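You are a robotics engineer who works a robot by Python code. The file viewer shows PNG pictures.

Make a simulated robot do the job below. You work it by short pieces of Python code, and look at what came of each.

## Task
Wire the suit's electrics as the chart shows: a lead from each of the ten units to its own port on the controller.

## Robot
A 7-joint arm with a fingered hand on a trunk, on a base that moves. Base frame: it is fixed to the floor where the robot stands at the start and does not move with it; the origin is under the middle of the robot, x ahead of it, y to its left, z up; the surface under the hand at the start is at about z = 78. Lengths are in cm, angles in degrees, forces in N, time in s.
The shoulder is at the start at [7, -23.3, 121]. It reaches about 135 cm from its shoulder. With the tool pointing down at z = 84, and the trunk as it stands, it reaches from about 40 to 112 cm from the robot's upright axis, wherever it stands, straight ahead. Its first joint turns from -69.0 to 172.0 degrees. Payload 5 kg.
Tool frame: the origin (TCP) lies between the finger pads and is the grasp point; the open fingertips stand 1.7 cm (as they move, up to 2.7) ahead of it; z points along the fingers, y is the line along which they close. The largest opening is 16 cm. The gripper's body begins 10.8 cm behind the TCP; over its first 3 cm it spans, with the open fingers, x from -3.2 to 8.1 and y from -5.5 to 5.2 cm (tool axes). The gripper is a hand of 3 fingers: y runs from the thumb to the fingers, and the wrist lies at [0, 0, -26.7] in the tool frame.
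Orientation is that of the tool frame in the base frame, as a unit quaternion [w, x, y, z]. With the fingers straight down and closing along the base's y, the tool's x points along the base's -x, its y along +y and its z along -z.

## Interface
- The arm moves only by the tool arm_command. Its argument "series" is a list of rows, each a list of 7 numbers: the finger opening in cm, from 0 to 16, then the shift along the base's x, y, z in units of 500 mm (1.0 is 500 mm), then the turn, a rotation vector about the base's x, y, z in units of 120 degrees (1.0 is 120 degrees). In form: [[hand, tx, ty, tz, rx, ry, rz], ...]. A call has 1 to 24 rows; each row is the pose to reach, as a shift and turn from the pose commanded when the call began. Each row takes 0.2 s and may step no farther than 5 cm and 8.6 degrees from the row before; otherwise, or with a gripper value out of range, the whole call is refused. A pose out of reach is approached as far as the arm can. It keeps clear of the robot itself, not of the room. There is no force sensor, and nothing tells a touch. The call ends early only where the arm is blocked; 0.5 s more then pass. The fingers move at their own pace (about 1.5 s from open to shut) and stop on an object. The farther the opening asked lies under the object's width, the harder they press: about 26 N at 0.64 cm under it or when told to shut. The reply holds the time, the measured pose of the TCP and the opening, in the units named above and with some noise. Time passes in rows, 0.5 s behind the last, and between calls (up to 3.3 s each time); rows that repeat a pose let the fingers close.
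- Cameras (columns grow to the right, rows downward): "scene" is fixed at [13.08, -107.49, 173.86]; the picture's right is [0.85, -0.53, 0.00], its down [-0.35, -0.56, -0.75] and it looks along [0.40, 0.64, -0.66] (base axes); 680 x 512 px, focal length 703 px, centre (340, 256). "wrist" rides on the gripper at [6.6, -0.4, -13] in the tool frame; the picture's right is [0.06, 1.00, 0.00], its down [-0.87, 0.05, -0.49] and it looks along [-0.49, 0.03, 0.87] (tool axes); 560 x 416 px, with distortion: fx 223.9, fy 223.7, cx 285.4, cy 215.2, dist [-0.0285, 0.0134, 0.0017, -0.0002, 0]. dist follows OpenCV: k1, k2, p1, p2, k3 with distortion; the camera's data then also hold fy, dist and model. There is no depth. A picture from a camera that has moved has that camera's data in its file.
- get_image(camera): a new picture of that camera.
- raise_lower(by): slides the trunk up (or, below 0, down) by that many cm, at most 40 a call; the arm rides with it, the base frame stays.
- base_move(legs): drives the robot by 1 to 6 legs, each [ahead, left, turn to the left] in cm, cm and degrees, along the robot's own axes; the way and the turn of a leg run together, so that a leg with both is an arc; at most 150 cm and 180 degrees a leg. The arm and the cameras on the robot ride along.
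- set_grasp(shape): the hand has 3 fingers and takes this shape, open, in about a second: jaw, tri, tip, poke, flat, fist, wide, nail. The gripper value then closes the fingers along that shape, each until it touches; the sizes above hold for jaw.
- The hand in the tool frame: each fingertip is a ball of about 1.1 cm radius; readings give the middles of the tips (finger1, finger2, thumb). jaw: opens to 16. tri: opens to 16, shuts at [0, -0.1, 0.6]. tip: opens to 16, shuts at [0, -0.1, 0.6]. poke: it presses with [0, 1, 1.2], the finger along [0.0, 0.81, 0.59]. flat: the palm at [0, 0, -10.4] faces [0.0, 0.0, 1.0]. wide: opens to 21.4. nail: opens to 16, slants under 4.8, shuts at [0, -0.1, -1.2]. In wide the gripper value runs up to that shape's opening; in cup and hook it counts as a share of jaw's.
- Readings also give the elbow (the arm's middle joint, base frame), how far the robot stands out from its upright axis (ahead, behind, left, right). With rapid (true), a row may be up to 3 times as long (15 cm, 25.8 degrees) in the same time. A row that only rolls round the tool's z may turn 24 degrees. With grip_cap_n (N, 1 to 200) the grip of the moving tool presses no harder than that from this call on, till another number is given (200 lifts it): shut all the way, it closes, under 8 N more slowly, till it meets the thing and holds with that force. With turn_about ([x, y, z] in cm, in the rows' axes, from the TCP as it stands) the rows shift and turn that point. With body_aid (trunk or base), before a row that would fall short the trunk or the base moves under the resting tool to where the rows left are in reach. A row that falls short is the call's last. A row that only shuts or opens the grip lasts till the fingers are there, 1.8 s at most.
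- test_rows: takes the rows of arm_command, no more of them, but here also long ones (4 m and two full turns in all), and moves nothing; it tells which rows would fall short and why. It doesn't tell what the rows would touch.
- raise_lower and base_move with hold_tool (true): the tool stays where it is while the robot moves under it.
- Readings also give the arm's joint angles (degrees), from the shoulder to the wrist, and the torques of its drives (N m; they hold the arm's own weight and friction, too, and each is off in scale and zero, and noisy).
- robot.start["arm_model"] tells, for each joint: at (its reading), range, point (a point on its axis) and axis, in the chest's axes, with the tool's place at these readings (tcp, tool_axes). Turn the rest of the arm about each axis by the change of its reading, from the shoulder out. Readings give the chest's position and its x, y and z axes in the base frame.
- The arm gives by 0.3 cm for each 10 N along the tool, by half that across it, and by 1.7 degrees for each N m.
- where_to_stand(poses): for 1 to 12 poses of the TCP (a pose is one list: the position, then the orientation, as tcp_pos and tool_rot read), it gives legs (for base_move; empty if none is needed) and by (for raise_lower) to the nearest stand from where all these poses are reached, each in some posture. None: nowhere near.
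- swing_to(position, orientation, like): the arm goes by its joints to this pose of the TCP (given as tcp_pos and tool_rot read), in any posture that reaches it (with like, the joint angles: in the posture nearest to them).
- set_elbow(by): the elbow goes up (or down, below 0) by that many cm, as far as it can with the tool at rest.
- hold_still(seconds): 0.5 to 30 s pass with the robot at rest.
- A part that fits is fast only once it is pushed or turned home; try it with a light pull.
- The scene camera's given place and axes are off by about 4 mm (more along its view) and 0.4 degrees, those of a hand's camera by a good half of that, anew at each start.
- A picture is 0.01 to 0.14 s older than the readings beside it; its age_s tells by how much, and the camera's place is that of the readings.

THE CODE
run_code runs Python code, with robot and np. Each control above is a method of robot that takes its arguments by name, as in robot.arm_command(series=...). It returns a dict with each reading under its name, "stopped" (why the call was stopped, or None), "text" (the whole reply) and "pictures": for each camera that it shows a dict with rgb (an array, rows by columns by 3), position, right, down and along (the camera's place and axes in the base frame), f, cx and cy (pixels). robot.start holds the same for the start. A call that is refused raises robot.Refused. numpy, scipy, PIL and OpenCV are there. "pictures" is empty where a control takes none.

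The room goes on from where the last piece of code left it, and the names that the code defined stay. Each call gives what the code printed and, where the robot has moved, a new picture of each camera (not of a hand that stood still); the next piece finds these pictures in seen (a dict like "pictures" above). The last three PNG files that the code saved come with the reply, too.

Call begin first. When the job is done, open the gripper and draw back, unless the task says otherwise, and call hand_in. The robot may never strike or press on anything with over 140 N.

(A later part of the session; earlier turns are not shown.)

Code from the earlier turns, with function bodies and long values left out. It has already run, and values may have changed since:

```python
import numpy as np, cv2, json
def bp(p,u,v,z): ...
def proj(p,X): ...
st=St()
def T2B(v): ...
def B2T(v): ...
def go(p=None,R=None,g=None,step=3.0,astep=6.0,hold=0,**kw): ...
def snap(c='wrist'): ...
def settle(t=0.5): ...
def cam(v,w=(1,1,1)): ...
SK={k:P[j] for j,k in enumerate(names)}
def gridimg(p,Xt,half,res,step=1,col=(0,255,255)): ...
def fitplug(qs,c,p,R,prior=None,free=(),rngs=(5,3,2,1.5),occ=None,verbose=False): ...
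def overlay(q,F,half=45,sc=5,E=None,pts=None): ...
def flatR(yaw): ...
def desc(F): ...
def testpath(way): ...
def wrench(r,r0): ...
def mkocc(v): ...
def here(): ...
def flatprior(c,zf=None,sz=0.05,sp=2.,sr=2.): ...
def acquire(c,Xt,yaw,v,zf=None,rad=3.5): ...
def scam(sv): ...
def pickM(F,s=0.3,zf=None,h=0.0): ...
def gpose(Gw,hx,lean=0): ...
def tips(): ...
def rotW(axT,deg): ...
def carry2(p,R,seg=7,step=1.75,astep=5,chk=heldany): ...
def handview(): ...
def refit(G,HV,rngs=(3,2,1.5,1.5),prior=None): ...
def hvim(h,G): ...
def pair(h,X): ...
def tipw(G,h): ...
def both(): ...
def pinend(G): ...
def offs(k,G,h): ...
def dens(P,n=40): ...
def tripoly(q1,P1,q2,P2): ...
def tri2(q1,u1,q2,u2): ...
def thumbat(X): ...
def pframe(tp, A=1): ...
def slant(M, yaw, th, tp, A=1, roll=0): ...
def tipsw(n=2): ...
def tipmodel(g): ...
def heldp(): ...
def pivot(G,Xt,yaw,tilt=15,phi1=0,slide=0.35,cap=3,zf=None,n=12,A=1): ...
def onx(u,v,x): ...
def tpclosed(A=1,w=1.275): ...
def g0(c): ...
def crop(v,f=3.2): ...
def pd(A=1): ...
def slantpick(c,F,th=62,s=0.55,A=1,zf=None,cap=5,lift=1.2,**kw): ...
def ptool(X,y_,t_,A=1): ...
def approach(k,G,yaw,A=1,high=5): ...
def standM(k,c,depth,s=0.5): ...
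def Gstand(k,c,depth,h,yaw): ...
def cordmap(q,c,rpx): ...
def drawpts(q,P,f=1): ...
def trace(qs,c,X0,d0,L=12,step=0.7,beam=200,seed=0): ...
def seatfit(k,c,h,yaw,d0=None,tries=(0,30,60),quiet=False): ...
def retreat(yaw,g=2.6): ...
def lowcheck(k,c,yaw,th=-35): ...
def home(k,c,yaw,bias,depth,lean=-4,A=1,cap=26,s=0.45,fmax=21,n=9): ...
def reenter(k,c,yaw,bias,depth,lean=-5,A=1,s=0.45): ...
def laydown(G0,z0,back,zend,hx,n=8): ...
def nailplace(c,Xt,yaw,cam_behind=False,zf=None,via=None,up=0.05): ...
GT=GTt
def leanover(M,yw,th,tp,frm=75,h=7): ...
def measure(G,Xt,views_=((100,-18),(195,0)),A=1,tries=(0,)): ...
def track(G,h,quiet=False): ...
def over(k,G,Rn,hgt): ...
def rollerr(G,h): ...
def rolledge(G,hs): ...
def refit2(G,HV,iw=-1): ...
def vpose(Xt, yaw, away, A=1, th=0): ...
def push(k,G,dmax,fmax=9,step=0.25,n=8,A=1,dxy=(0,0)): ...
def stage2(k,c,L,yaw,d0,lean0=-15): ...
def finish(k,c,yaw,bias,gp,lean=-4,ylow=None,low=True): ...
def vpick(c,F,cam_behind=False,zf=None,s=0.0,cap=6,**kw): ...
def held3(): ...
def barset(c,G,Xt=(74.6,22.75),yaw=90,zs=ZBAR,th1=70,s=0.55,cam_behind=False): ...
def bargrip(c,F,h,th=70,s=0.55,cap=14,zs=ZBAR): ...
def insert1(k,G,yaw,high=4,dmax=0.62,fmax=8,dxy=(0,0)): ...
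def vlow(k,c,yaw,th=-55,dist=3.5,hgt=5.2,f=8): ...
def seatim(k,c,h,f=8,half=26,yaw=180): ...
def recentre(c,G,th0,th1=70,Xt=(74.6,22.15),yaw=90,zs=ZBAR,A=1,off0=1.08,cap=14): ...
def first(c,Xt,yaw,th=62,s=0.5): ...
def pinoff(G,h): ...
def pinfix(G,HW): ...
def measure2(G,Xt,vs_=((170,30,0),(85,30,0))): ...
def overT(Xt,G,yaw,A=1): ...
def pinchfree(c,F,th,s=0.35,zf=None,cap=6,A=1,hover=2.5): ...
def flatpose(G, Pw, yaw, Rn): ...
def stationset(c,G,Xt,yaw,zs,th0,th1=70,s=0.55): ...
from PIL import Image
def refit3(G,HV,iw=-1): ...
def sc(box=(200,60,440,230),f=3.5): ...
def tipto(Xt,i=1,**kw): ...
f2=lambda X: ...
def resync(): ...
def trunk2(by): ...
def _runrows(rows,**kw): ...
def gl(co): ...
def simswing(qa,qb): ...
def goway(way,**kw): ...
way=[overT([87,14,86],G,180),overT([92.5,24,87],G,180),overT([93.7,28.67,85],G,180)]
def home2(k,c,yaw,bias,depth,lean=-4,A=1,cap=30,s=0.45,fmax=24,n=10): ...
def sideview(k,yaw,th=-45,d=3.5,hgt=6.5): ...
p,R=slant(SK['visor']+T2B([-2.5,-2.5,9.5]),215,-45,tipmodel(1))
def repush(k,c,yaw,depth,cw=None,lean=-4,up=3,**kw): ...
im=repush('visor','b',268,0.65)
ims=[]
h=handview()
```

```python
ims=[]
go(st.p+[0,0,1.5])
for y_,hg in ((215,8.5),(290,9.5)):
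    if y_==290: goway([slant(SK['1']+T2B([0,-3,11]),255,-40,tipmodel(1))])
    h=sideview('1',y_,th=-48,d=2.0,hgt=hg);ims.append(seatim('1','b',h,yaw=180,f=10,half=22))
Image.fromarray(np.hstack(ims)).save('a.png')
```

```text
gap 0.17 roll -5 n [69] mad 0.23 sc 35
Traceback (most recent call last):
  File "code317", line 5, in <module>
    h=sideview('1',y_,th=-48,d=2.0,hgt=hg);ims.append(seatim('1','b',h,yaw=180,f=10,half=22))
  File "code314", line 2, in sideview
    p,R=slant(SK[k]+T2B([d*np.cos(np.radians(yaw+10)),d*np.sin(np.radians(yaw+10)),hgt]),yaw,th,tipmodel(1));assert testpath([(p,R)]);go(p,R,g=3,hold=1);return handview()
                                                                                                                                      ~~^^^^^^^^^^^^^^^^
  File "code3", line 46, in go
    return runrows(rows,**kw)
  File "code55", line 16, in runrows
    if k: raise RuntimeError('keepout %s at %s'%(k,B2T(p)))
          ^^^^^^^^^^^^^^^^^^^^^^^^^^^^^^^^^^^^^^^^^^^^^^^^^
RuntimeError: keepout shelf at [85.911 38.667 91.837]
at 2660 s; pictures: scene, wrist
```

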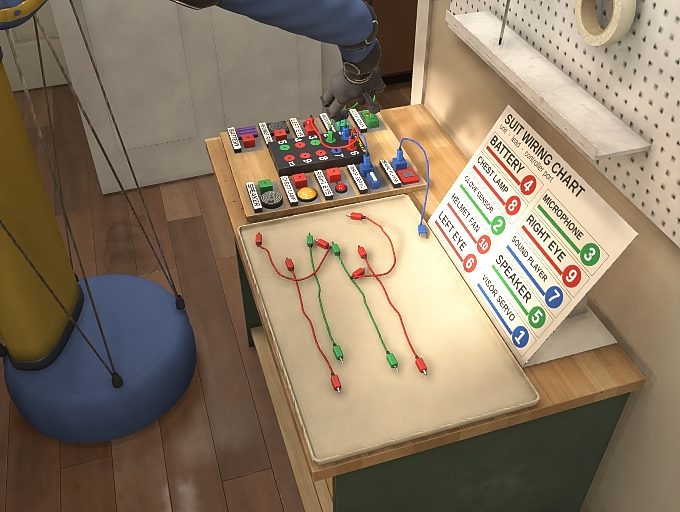

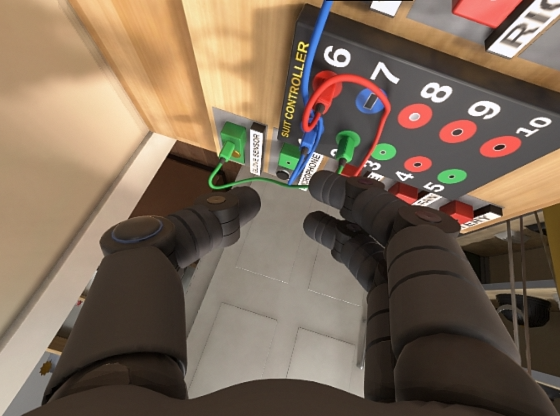

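```python
hv1=h
goway([gpose(T2B([84,40,93]),270),gpose(T2B([84.3,43.5,92]),270)],g=5,hold=1);h=handview();q=dict(h['q'])
u=proj(q,SK['1']+[0,0,2]).astype(int)
Image.fromarray(np.hstack([ims[0],cv2.resize(q['rgb'][max(0,u[1]-110):u[1]+110,u[0]-110:u[0]+110],(880,880),interpolation=cv2.INTER_CUBIC)])).save('a.png')
```

```text
at 2664 s; pictures: scene, wrist, a.png
```

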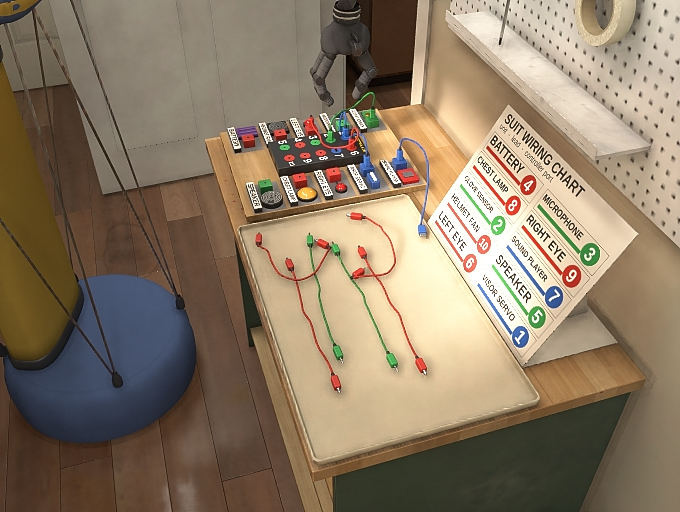

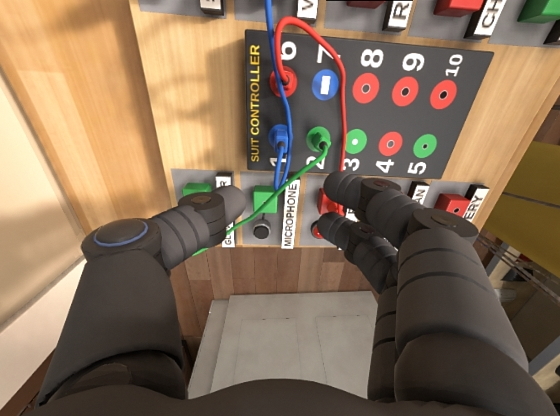

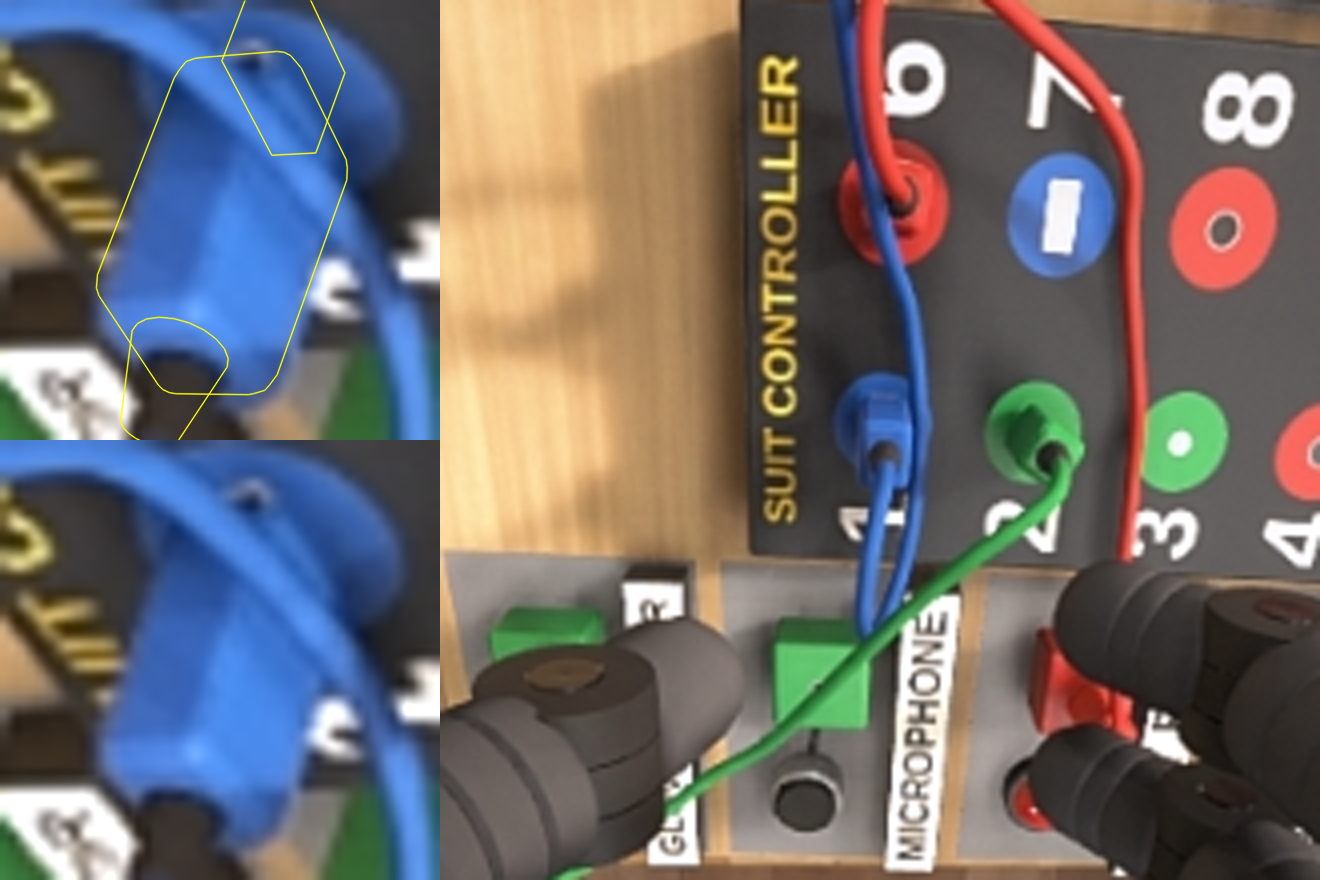

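```python
k='1';c='b';yaw=360
n_=T2B([1,0,0]);p,R=slant(standM(k,c,0.7,0.55),yaw,-4,tipmodel(1.4))
goway([ptool([86,41,92],290,0),ptool([87,41,91],330,0),(p+n_*3+[0,0,5],R)],g=2.3);print(st.last['joint angles'])
go(p+n_*2.5+[0,0,2.2],step=1,hold=1);h=handview();bias=h['pt']-st.p;bias[2]=0;print(B2T(bias),B2T(h['pt']+np.array(tips())@h['Rt'].T).round(2));print(testpath([(p,R),(p-[0,0,2],R)]))
Image.fromarray(sc((280,80,420,190),6)).save('a.png')
```

```text
[88.8, -1.5, -128.6, 73.6, -55.9, 11.1, -144.3]
[ 0.182 -0.017  0.   ] [[89.88 39.85 86.61]
 [87.12 38.74 86.78]
 [86.79 43.53 86.9 ]]
True
at 2672 s; pictures: scene, wrist, a.png
```

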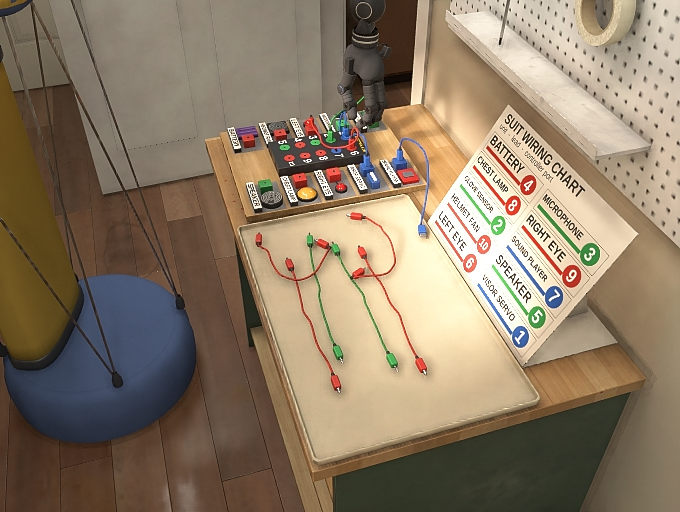

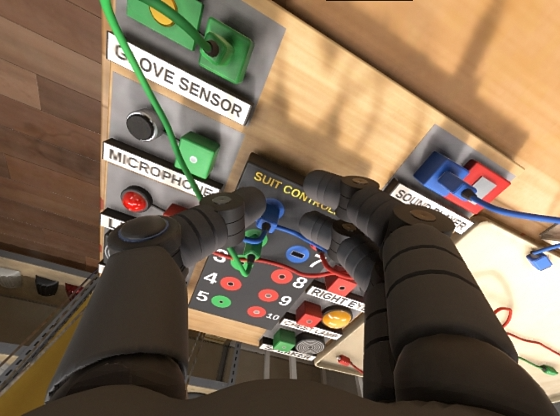

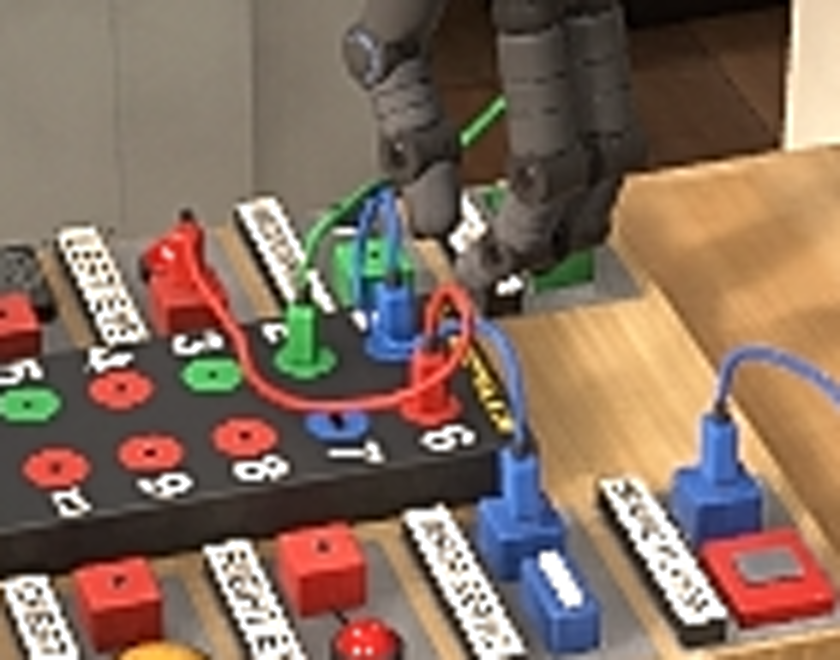

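```python
ge=g0(c)+0.5;p,R=slant(standM(k,c,0.7,0.6)-bias,yaw,0,tipmodel(ge))
go(p+n_*2.3+[0,0,0.5],R,g=ge,step=0.8,hold=1,grip_cap_n=8);r0=settle();go(p,step=0.4,hold=1);h=handview();print(wrench(st.last,r0).round(1),B2T(h['pt']+np.array(tips())@h['Rt'].T).round(2))
gp,dy,im=seatfit(k,c,h,yaw,0.7)
Image.fromarray(np.hstack([sc((280,80,420,190),6),cv2.resize(im,(660,660))])).save('a.png')
```

```text
[2.  0.5 2.1] [[87.19 39.92 84.72]
 [84.44 38.97 84.7 ]
 [84.3  43.33 84.82]]
gap -0.03 roll 0 n [54] mad 0.29 sc 26
at 2676 s; pictures: scene, wrist, a.png
```

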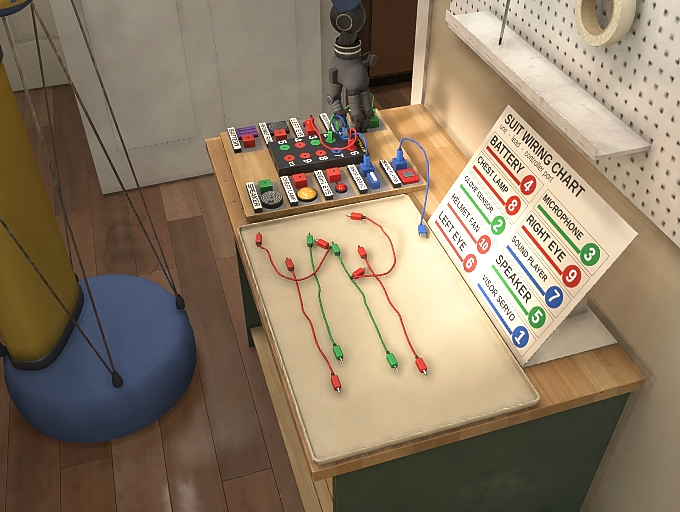

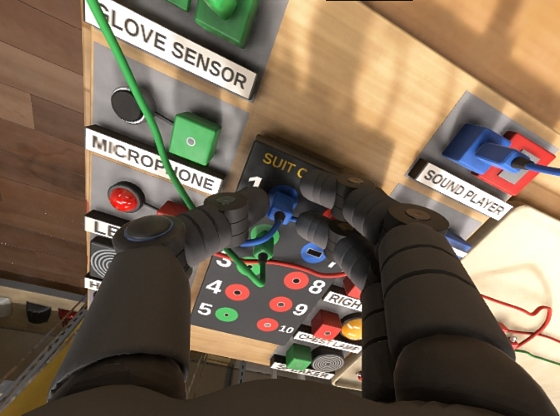

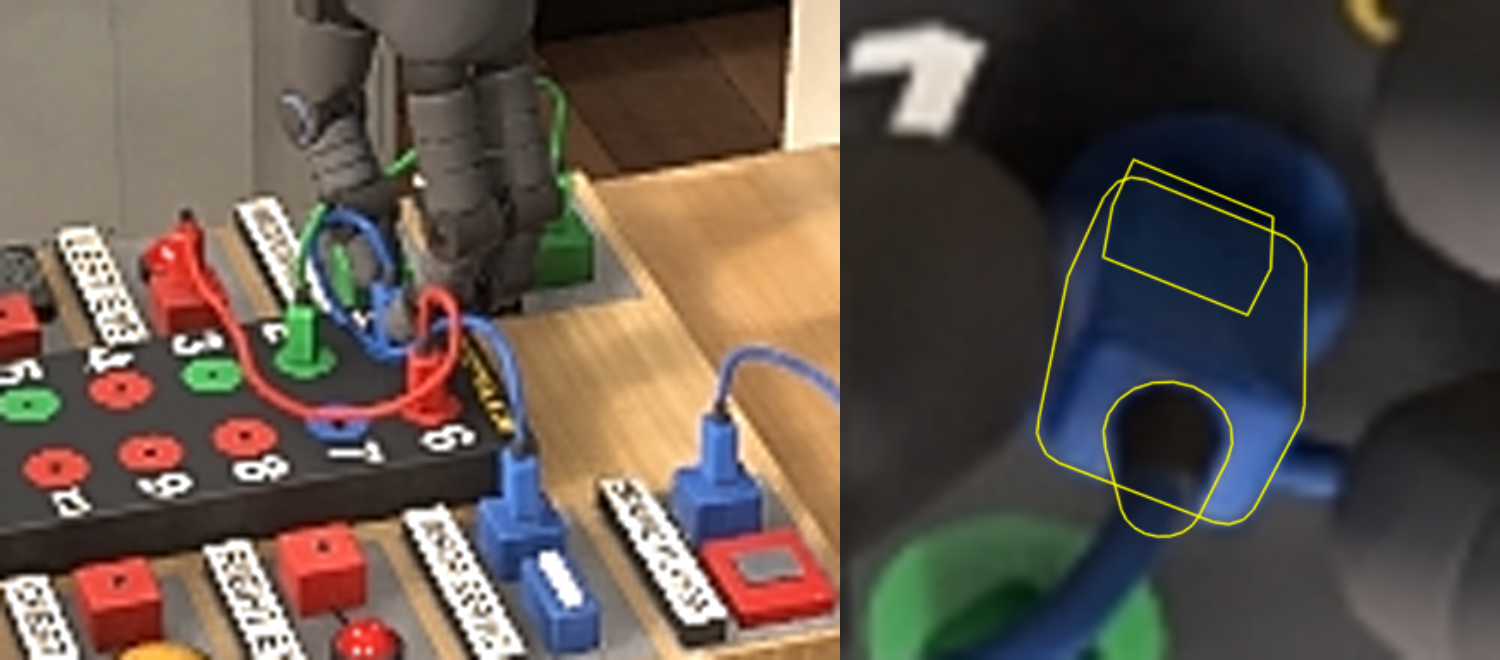

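```python
h,im=home2(k,c,yaw,bias,0.7,lean=0,s=0.55)
go(st.p+[0,0,0.5],g=ge,hold=1);go(st.p+n_*2.5+[0,0,0.6],step=0.6);go(st.p+n_*1+[0,0,6],step=1.2);Image.fromarray(im).save('b.png')
goway([ptool([87,41,93],330,0),ptool([86,41,93],290,0),ptool([84,40,93],240,-10)])
h=sideview('1',215,th=-48,d=2.0,hgt=8.5);Image.fromarray(np.hstack([ims[0],seatim('1','b',h,yaw=180,f=10,half=22)])).save('a.png')
```

```text
[[1.51, -0.31, 0.3], [-1.45, 1.54, 0.61], [0.06, -1.4, 0.42]] 3.31
0.3/-0.06/7N 0.6/-0.04/12N 0.9/0.09/18N 1.2/0.25/22N 1.5/0.45/22N 1.8/0.61/26N pd 3.17
gap -0.02 roll -1 n [71] mad 0.15 sc 44
at 2700 s; pictures: scene, wrist, b.png, a.png
```

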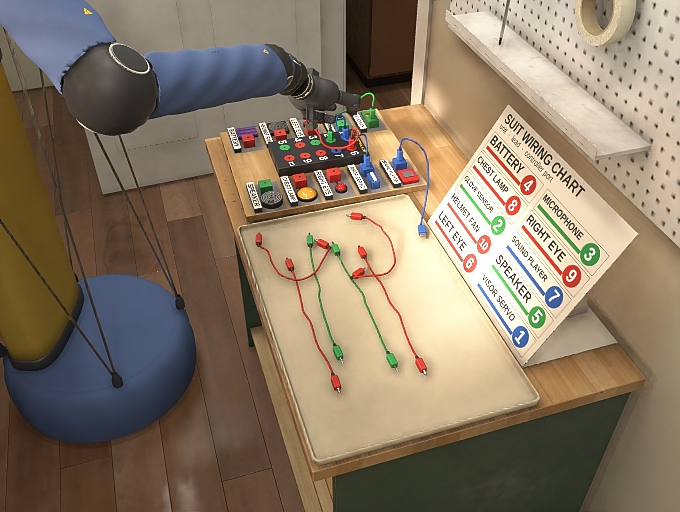

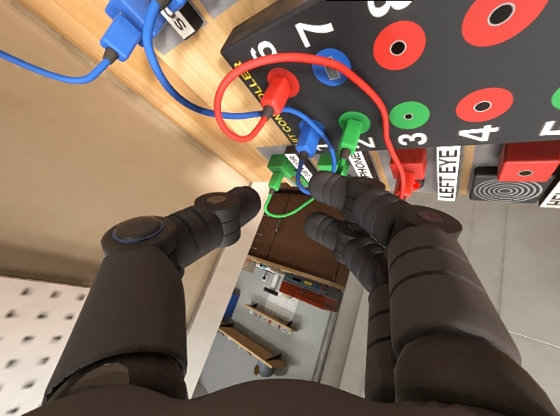

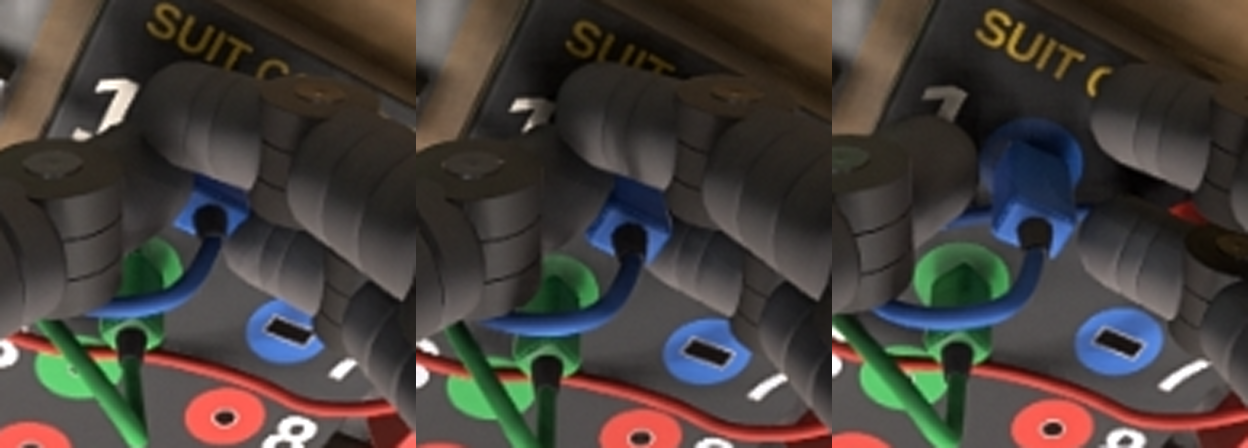

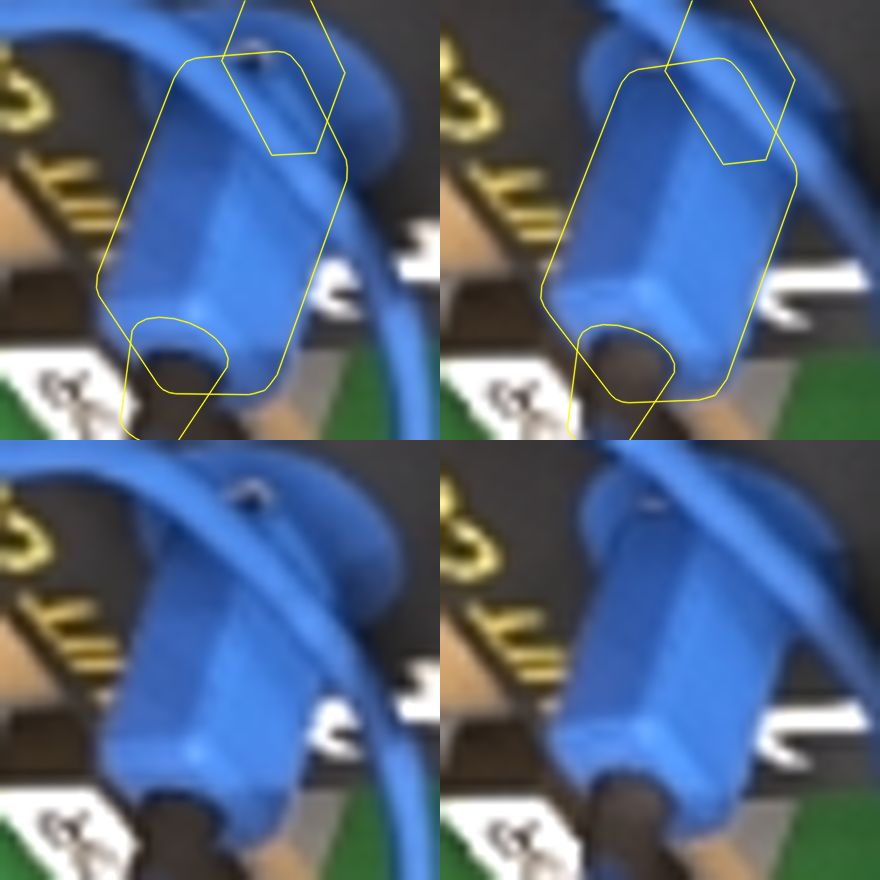

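```python
ims=[]
for k_,c_x in (('2','g'),('6','r'),('leye','r'),('glove','g')):
    print(k_,proj(h['q'],SK[k_]).round(0),end=' ')
    try: ims.append(seatim(k_,c_x,h,yaw=180))
    except Exception as e: print(e)
Image.fromarray(np.hstack(ims)).save('a.png')
```

```text
2 [354. 123.] gap 0.03 roll -26 n [82] mad 0.21 sc 44
6 [283.  83.] gap 0.04 roll -12 n [81] mad 0.21 sc 47
leye [406. 173.] gap 0.08 roll -32 n [23] mad 0.08 sc 19
glove [279. 173.] gap 0.04 roll -16 n [45] mad 0.08 sc 37
at 2700 s; pictures: a.png
```

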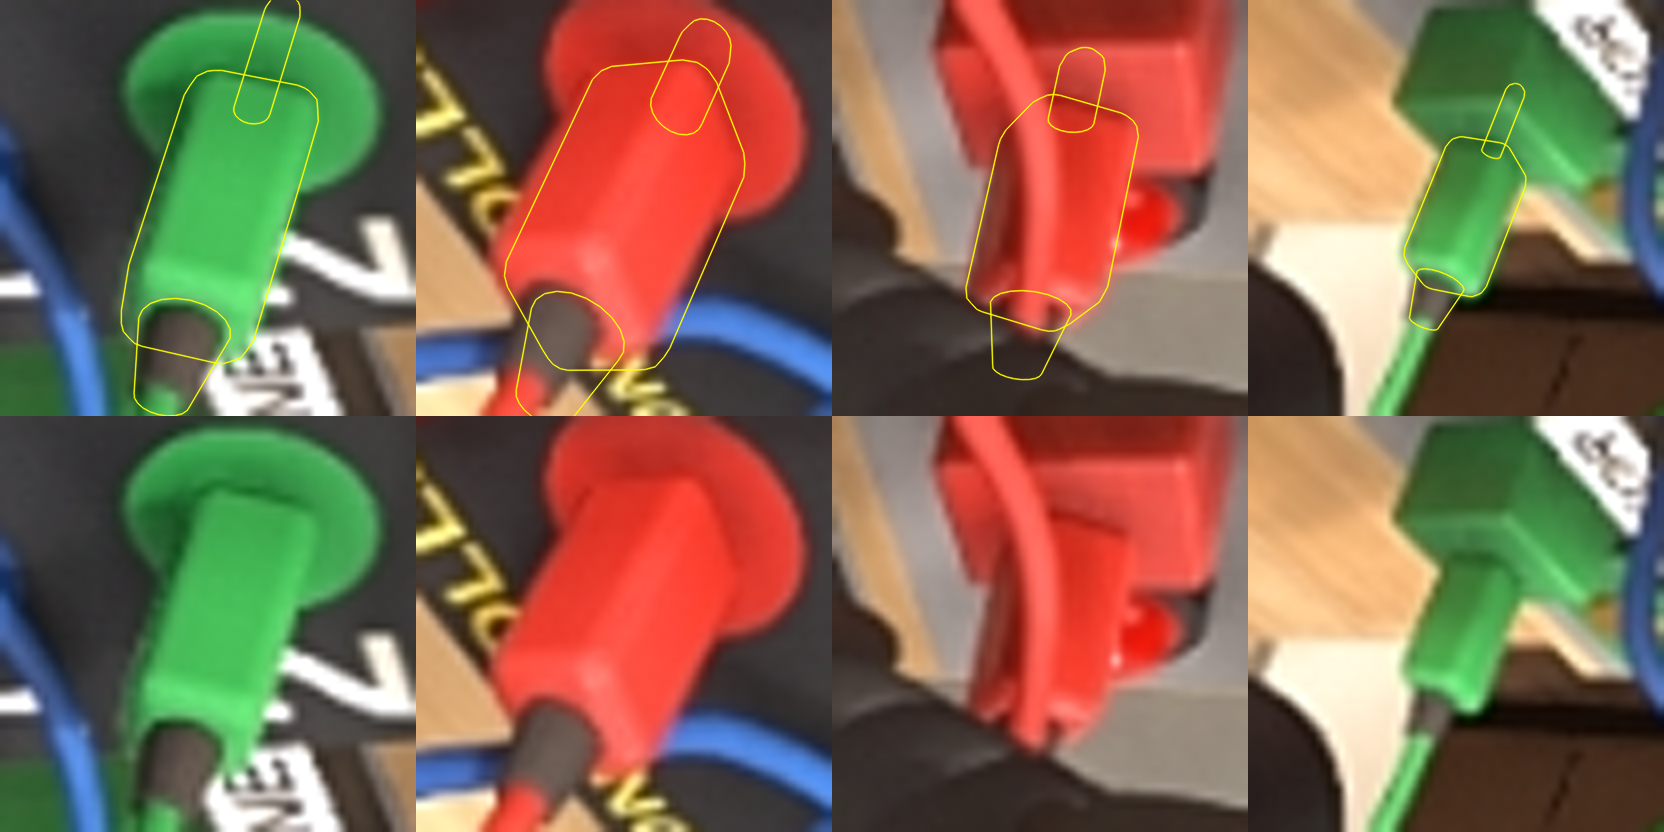

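```python
go(st.p+[0,0,3]);X_=B2T(bp(scam(snap('scene')),423,231,79.2));print(X_)
goway([gpose(T2B([82,25,96]),220),gpose(T2B([87,8,89]),200)],g=5,hold=1);v=here();q=cam(v);s1=scam(snap('scene'))
Image.fromarray(gridimg(q,[91,9,79.3],(6,9),0.025,1)).save('a.png')
```

```text
[90.891  5.677 79.2  ]
at 2706 s; pictures: scene, wrist, a.png
```

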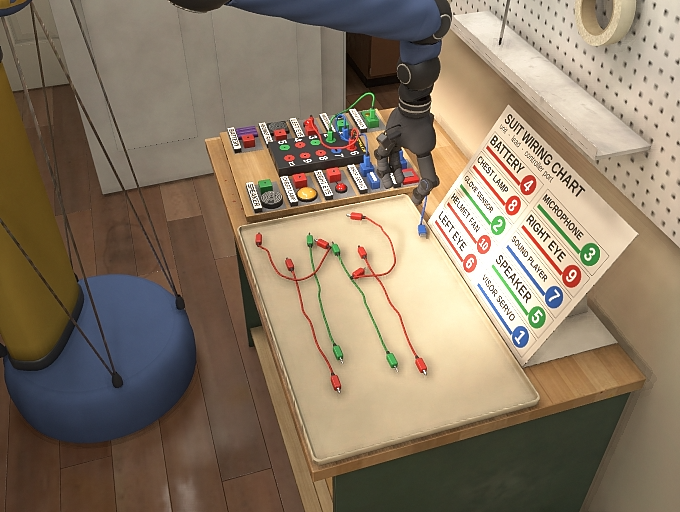

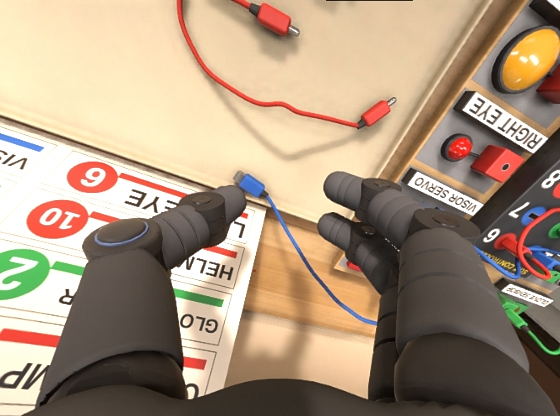

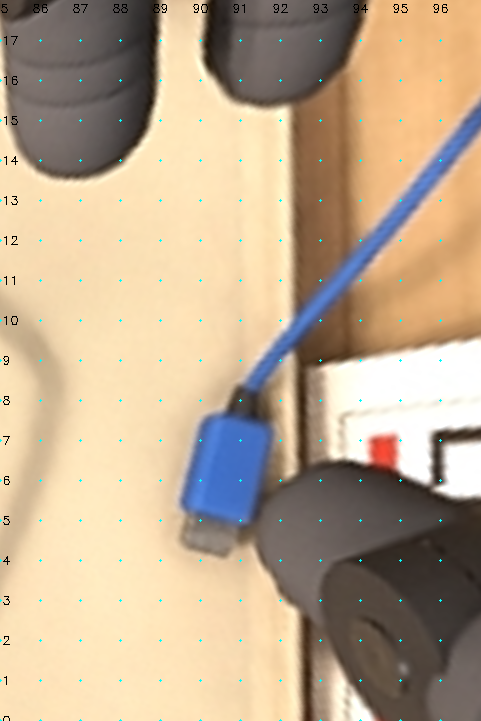

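```python
c='b'
F=fitplug([q,s1],c,T2B([90.5,6.3,79.2]),flatR(-102),prior=flatprior(c,sz=0.3,sp=15,sr=15),rngs=(5,3,2,1.5),occ=[mkocc(v),None]);print(desc(F))
X0=F['p']-F['R'][:,2]*2.05;P=trace([q,s1],c,X0,T2B([0.5,0.8,0.35]),L=18);print(B2T(P[::2]).round(1))
Image.fromarray(np.hstack([drawpts(q,P,2)[250:700,400:850],drawpts(s1,P,4)[520:970,1450:1900]])).save('a.png')
```

```text
c [90.823  6.328 78.857] yaw -103.4 pitch -7.0 roll 7.3 n [86, 52] mad 0.08
[[91.4  8.3 79. ]
 [92.   9.4 79.7]
 [92.6 10.4 80.5]
 [93.2 11.4 81.2]
 [93.8 12.3 82.1]
 [94.2 13.2 83. ]
 [94.6 14.1 84. ]
 [95.1 15.  85. ]
 [95.3 16.  85.9]
 [95.5 17.  86.9]
 [95.6 18.  87.9]
 [95.5 19.1 88.8]
 [95.4 20.4 89.4]]
at 2706 s; pictures: a.png
```

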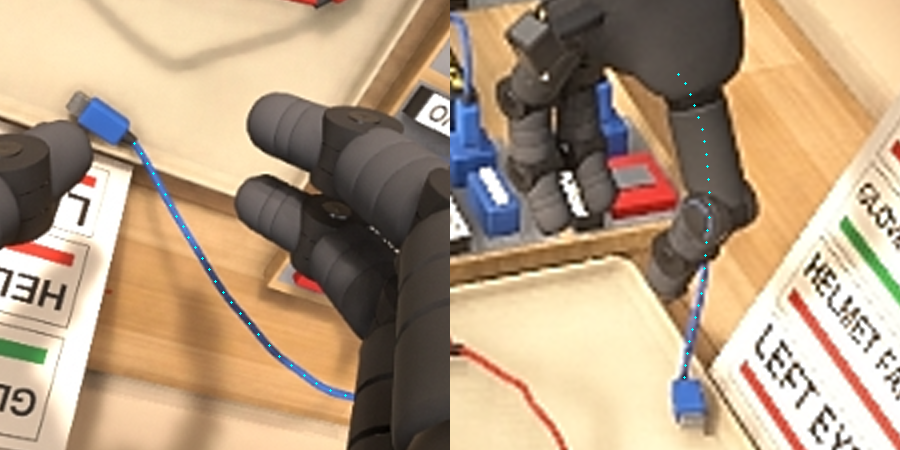

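```python
Xc=T2B([94.1,13.0,82.7]);Rc=rotW([0,1,0],-14)@gpose(np.zeros(3),258)[1];print(B2T(Rc[:,2]))
pc=Xc-Rc@GT
goway([(pc+T2B([-1.5,-1.5,7]),Rc),(pc+T2B([-0.5,-1.2,2.5]),Rc)],g=2.4,hold=1)
go(pc,step=0.7,hold=1);v=here();print(B2T(tipsw(1)).round(1));Image.fromarray(np.hstack([crop(v,4),sc((370,150,490,262),5)])).save('a.png')
```

```text
[ 0.199  0.009 -0.98 ]
[[91.6 12.  82.1]
 [92.2 14.9 82.3]
 [96.2 12.5 83.4]]
at 2712 s; pictures: scene, wrist, a.png
```

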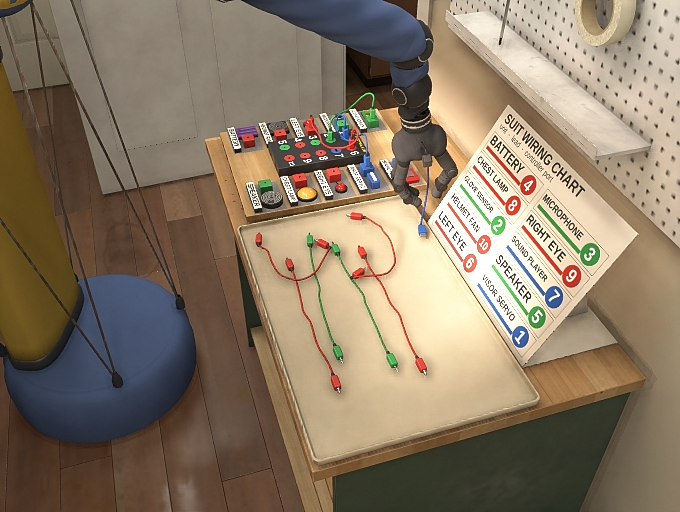

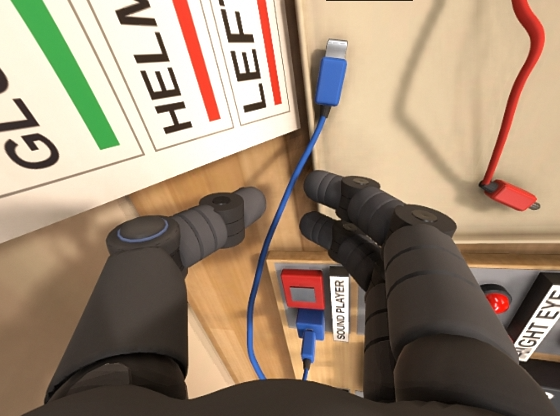

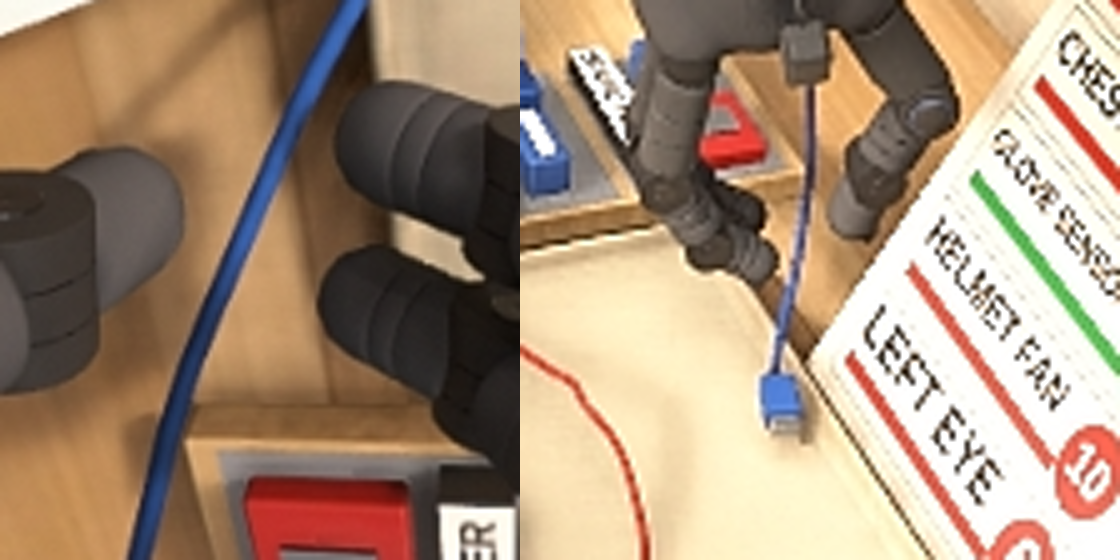

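```python
go(st.p+T2B([0,0.5,-0.7]),step=0.4);go(g=0,hold=5,grip_cap_n=4);L=[here()];print(tips())
go(st.p+T2B([-1.5,0,1.2]),step=0.5);go(st.p+T2B([-3.5,-0.3,0]),step=0.6,hold=1);L.append(here());print(tips())
Image.fromarray(np.hstack([crop(v,4) for v in L]+[sc((370,150,490,262),5)])).save('a.png')
```

```text
[[1.5, 0.77, 0.74], [-1.45, 0.43, 0.63], [0.0, -0.84, 0.54]]
[[1.44, 0.66, 0.74], [-1.45, 0.43, 0.63], [0.0, -0.84, 0.54]]
at 2719 s; pictures: scene, wrist, a.png
```

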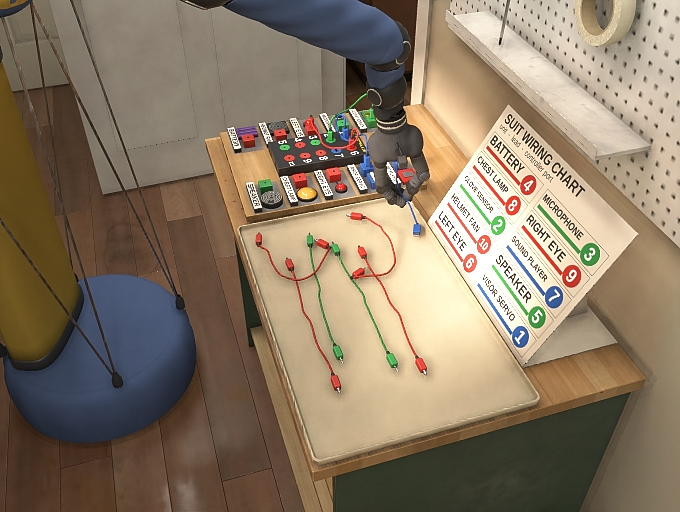

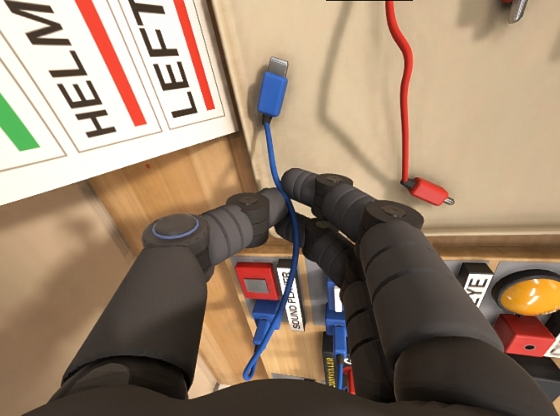

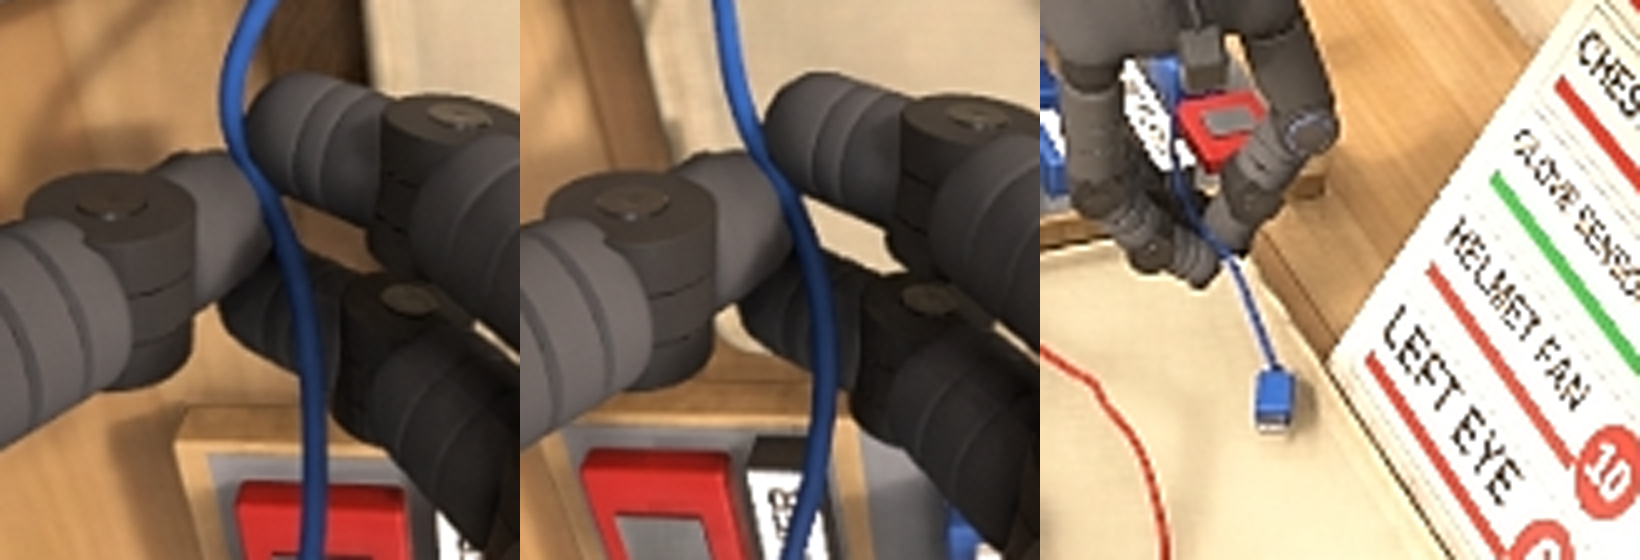

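```python
go(st.p+T2B([-1.2,0,2.0]),step=0.5);go(st.p+T2B([-1.5,0,0]),step=0.5,hold=2);L=[here()]
go(st.p+T2B([0.3,0.5,-2.6]),step=0.5,hold=1);L.append(here());print(tips())
Image.fromarray(np.hstack([v['rgb'][0:300,150:450] for v in L]+[sc((370,150,490,250),3)])).save('a.png')
```

```text
[[1.44, 0.66, 0.74], [-1.45, 0.43, 0.63], [0.0, -0.84, 0.54]]
at 2724 s; pictures: scene, wrist, a.png
```

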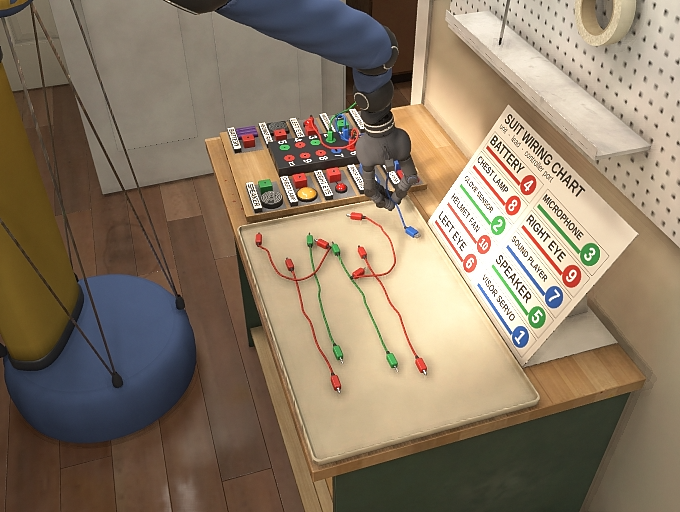

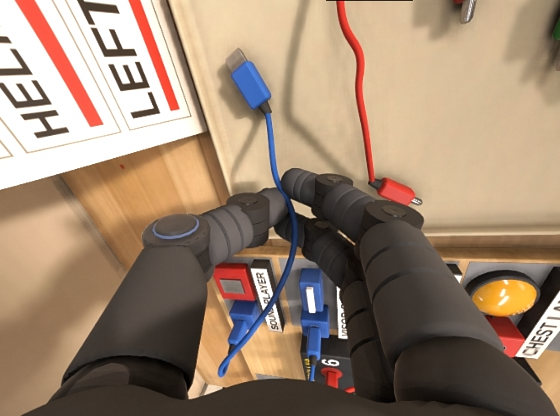

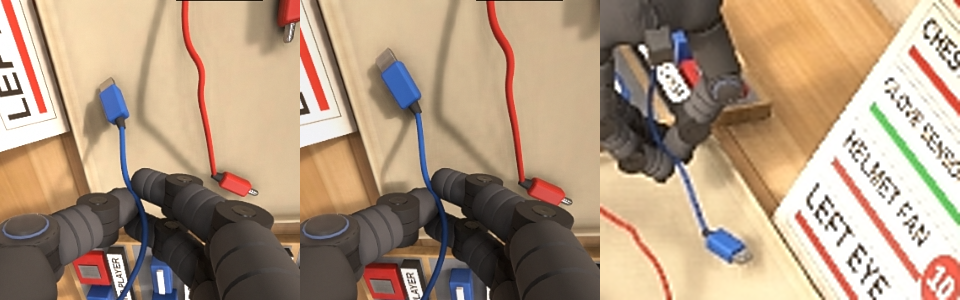

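```python
go(st.p+T2B([-1.5,0,1.5]),step=0.5);go(st.p+T2B([-0.7,0,0]),step=0.5,hold=1);go(st.p+T2B([1.5,0.3,-1.5]),step=0.5,hold=1)
go(g=3,hold=3);go(st.p+T2B([0,-2.5,4]),step=1);goway([gpose(T2B([87,8,86.5]),275)],hold=1);v=here()
F=acquire(c,np.array([87.5,6.5]),-75,v);Image.fromarray(overlay(cam(v),F,45,6)).save('a.png')
```

```text
c [87.18   7.007 79.078] yaw -31.1 pitch 0.2 roll 4.2 n [101] mad 0.15
at 2733 s; pictures: scene, wrist, a.png
```

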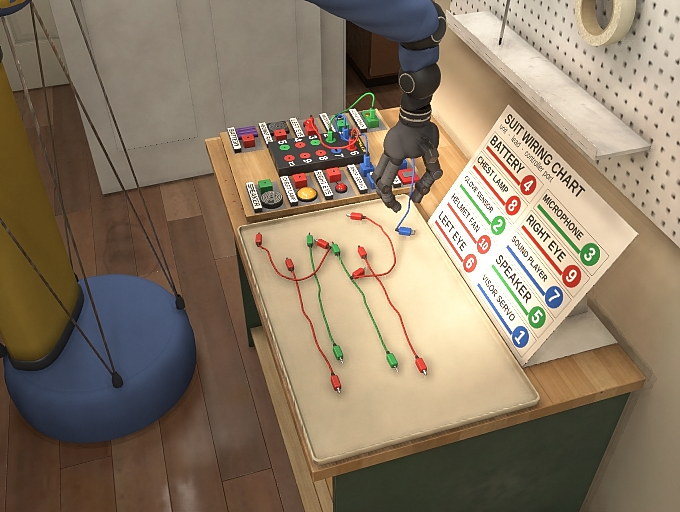

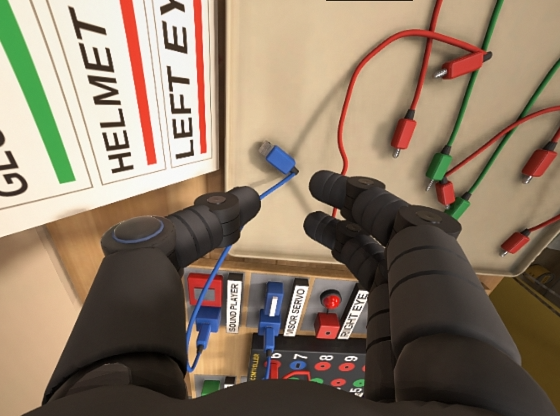

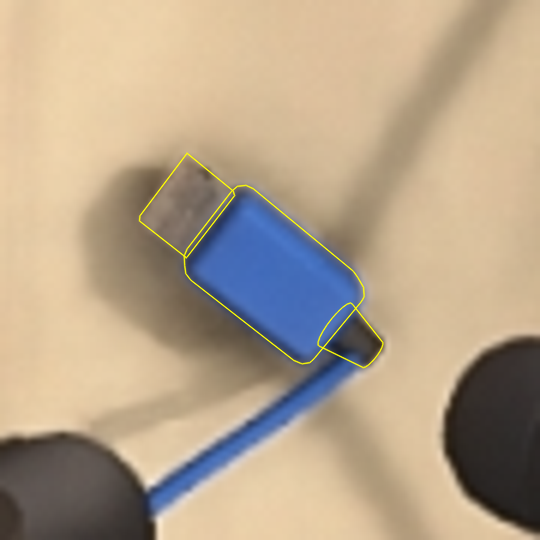

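```python
goway([gpose(T2B([86.5,6.5,86]),305),gpose(T2B([86.5,6.0,84.5]),329)],g=2.3)
assert testpath([gpose(pickM(F,0)+[0,0,2.5],329),gpose(pickM(F,0)-[0,0,0.2],329)])
G,L=vpick(c,F);Image.fromarray(np.hstack([crop(v) for v in L])).save('b.png');assert held3()
way=[gpose(T2B([85.5,9,86]),270),gpose(T2B([81,14,87]),190),gpose(T2B([77,19,87]),130),gpose(T2B([75,22,86.5]),95)];assert testpath(way)
for w_ in way: carry2(*w_,chk=held3)
print(tips());Image.fromarray(sc((270,110,470,280),4)).save('a.png')
```

```text
c [87.188  7.031 79.085] yaw -30.2 pitch 0.2 roll -2.2 n [127] mad 0.04
Fz 3.1 [[1.46, 1.76, 0.56], [-1.58, 1.64, 0.63], [-0.01, -1.75, 0.46]]
[[1.46, 1.76, 0.56], [-1.58, 1.64, 0.63], [-0.01, -1.75, 0.46]]
would fall short: row 3, 4 (row 3: joint 3, 7 at its end (1 is at the shoulder); short by 1.6 cm and 81.0 degrees; another posture of the arm reaches the last pose; with body_aid the robot looks for a place from which the rows are in reach)
fingertips at the last pose, as now bent (base frame): [[80.2, 2.2, 86.7], [79.6, -0.7, 86.7], [76.6, 1.4, 86.6]]
Traceback (most recent call last):
  File "code329", line 4, in <module>
    way=[gpose(T2B([85.5,9,86]),270),gpose(T2B([81,14,87]),190),gpose(T2B([77,19,87]),130),gpose(T2B([75,22,86.5]),95)];assert testpath(way)
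                                                                                                                               ~~~~~~~~^^^^^
AssertionError
at 2743 s; pictures: scene, wrist, b.png
```

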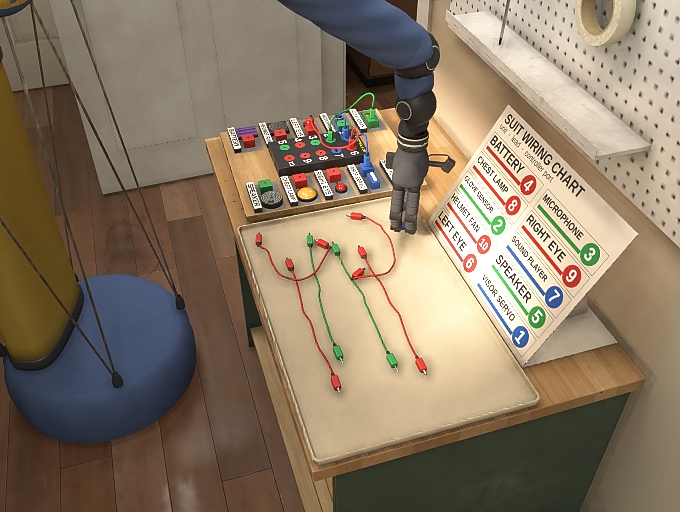

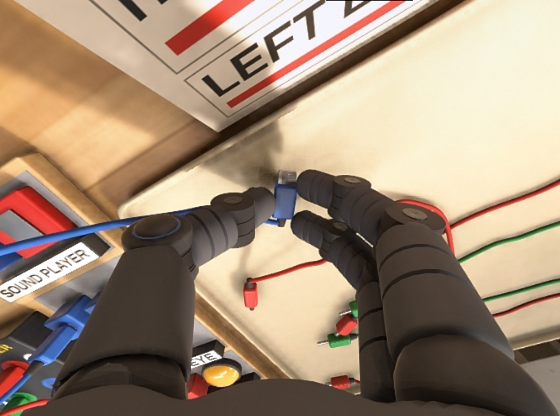

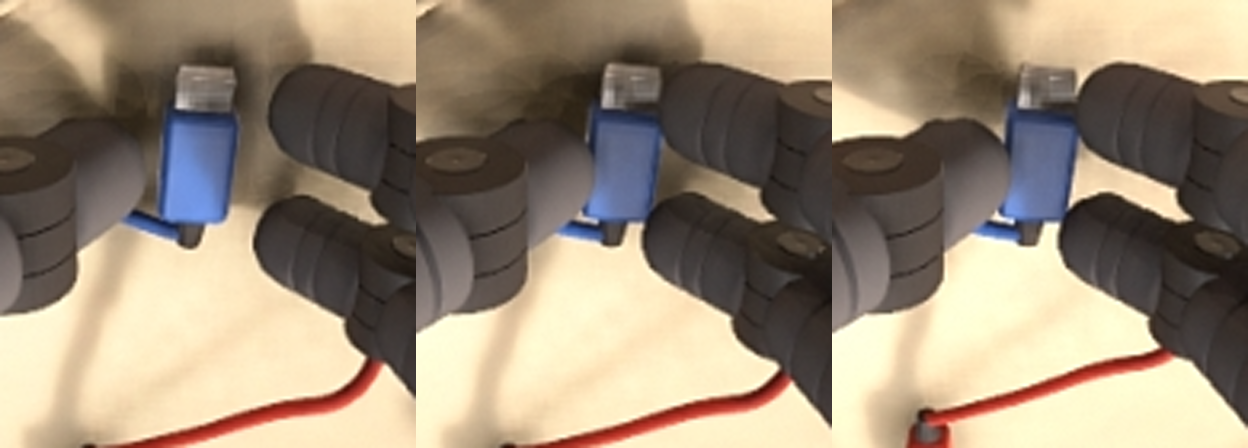

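```python
def carryway(way,chk=heldp,**kw):
    for w_ in way:
        assert testpath([w_]);carry2(*w_,chk=chk,**kw)
carryway(way,chk=held3)
print(tips());Image.fromarray(sc((270,110,470,280),4)).save('a.png')
```

```text
[[1.46, 1.76, 0.56], [-1.58, 1.64, 0.63], [-0.01, -1.75, 0.46]]
at 2756 s; pictures: scene, wrist, a.png
```

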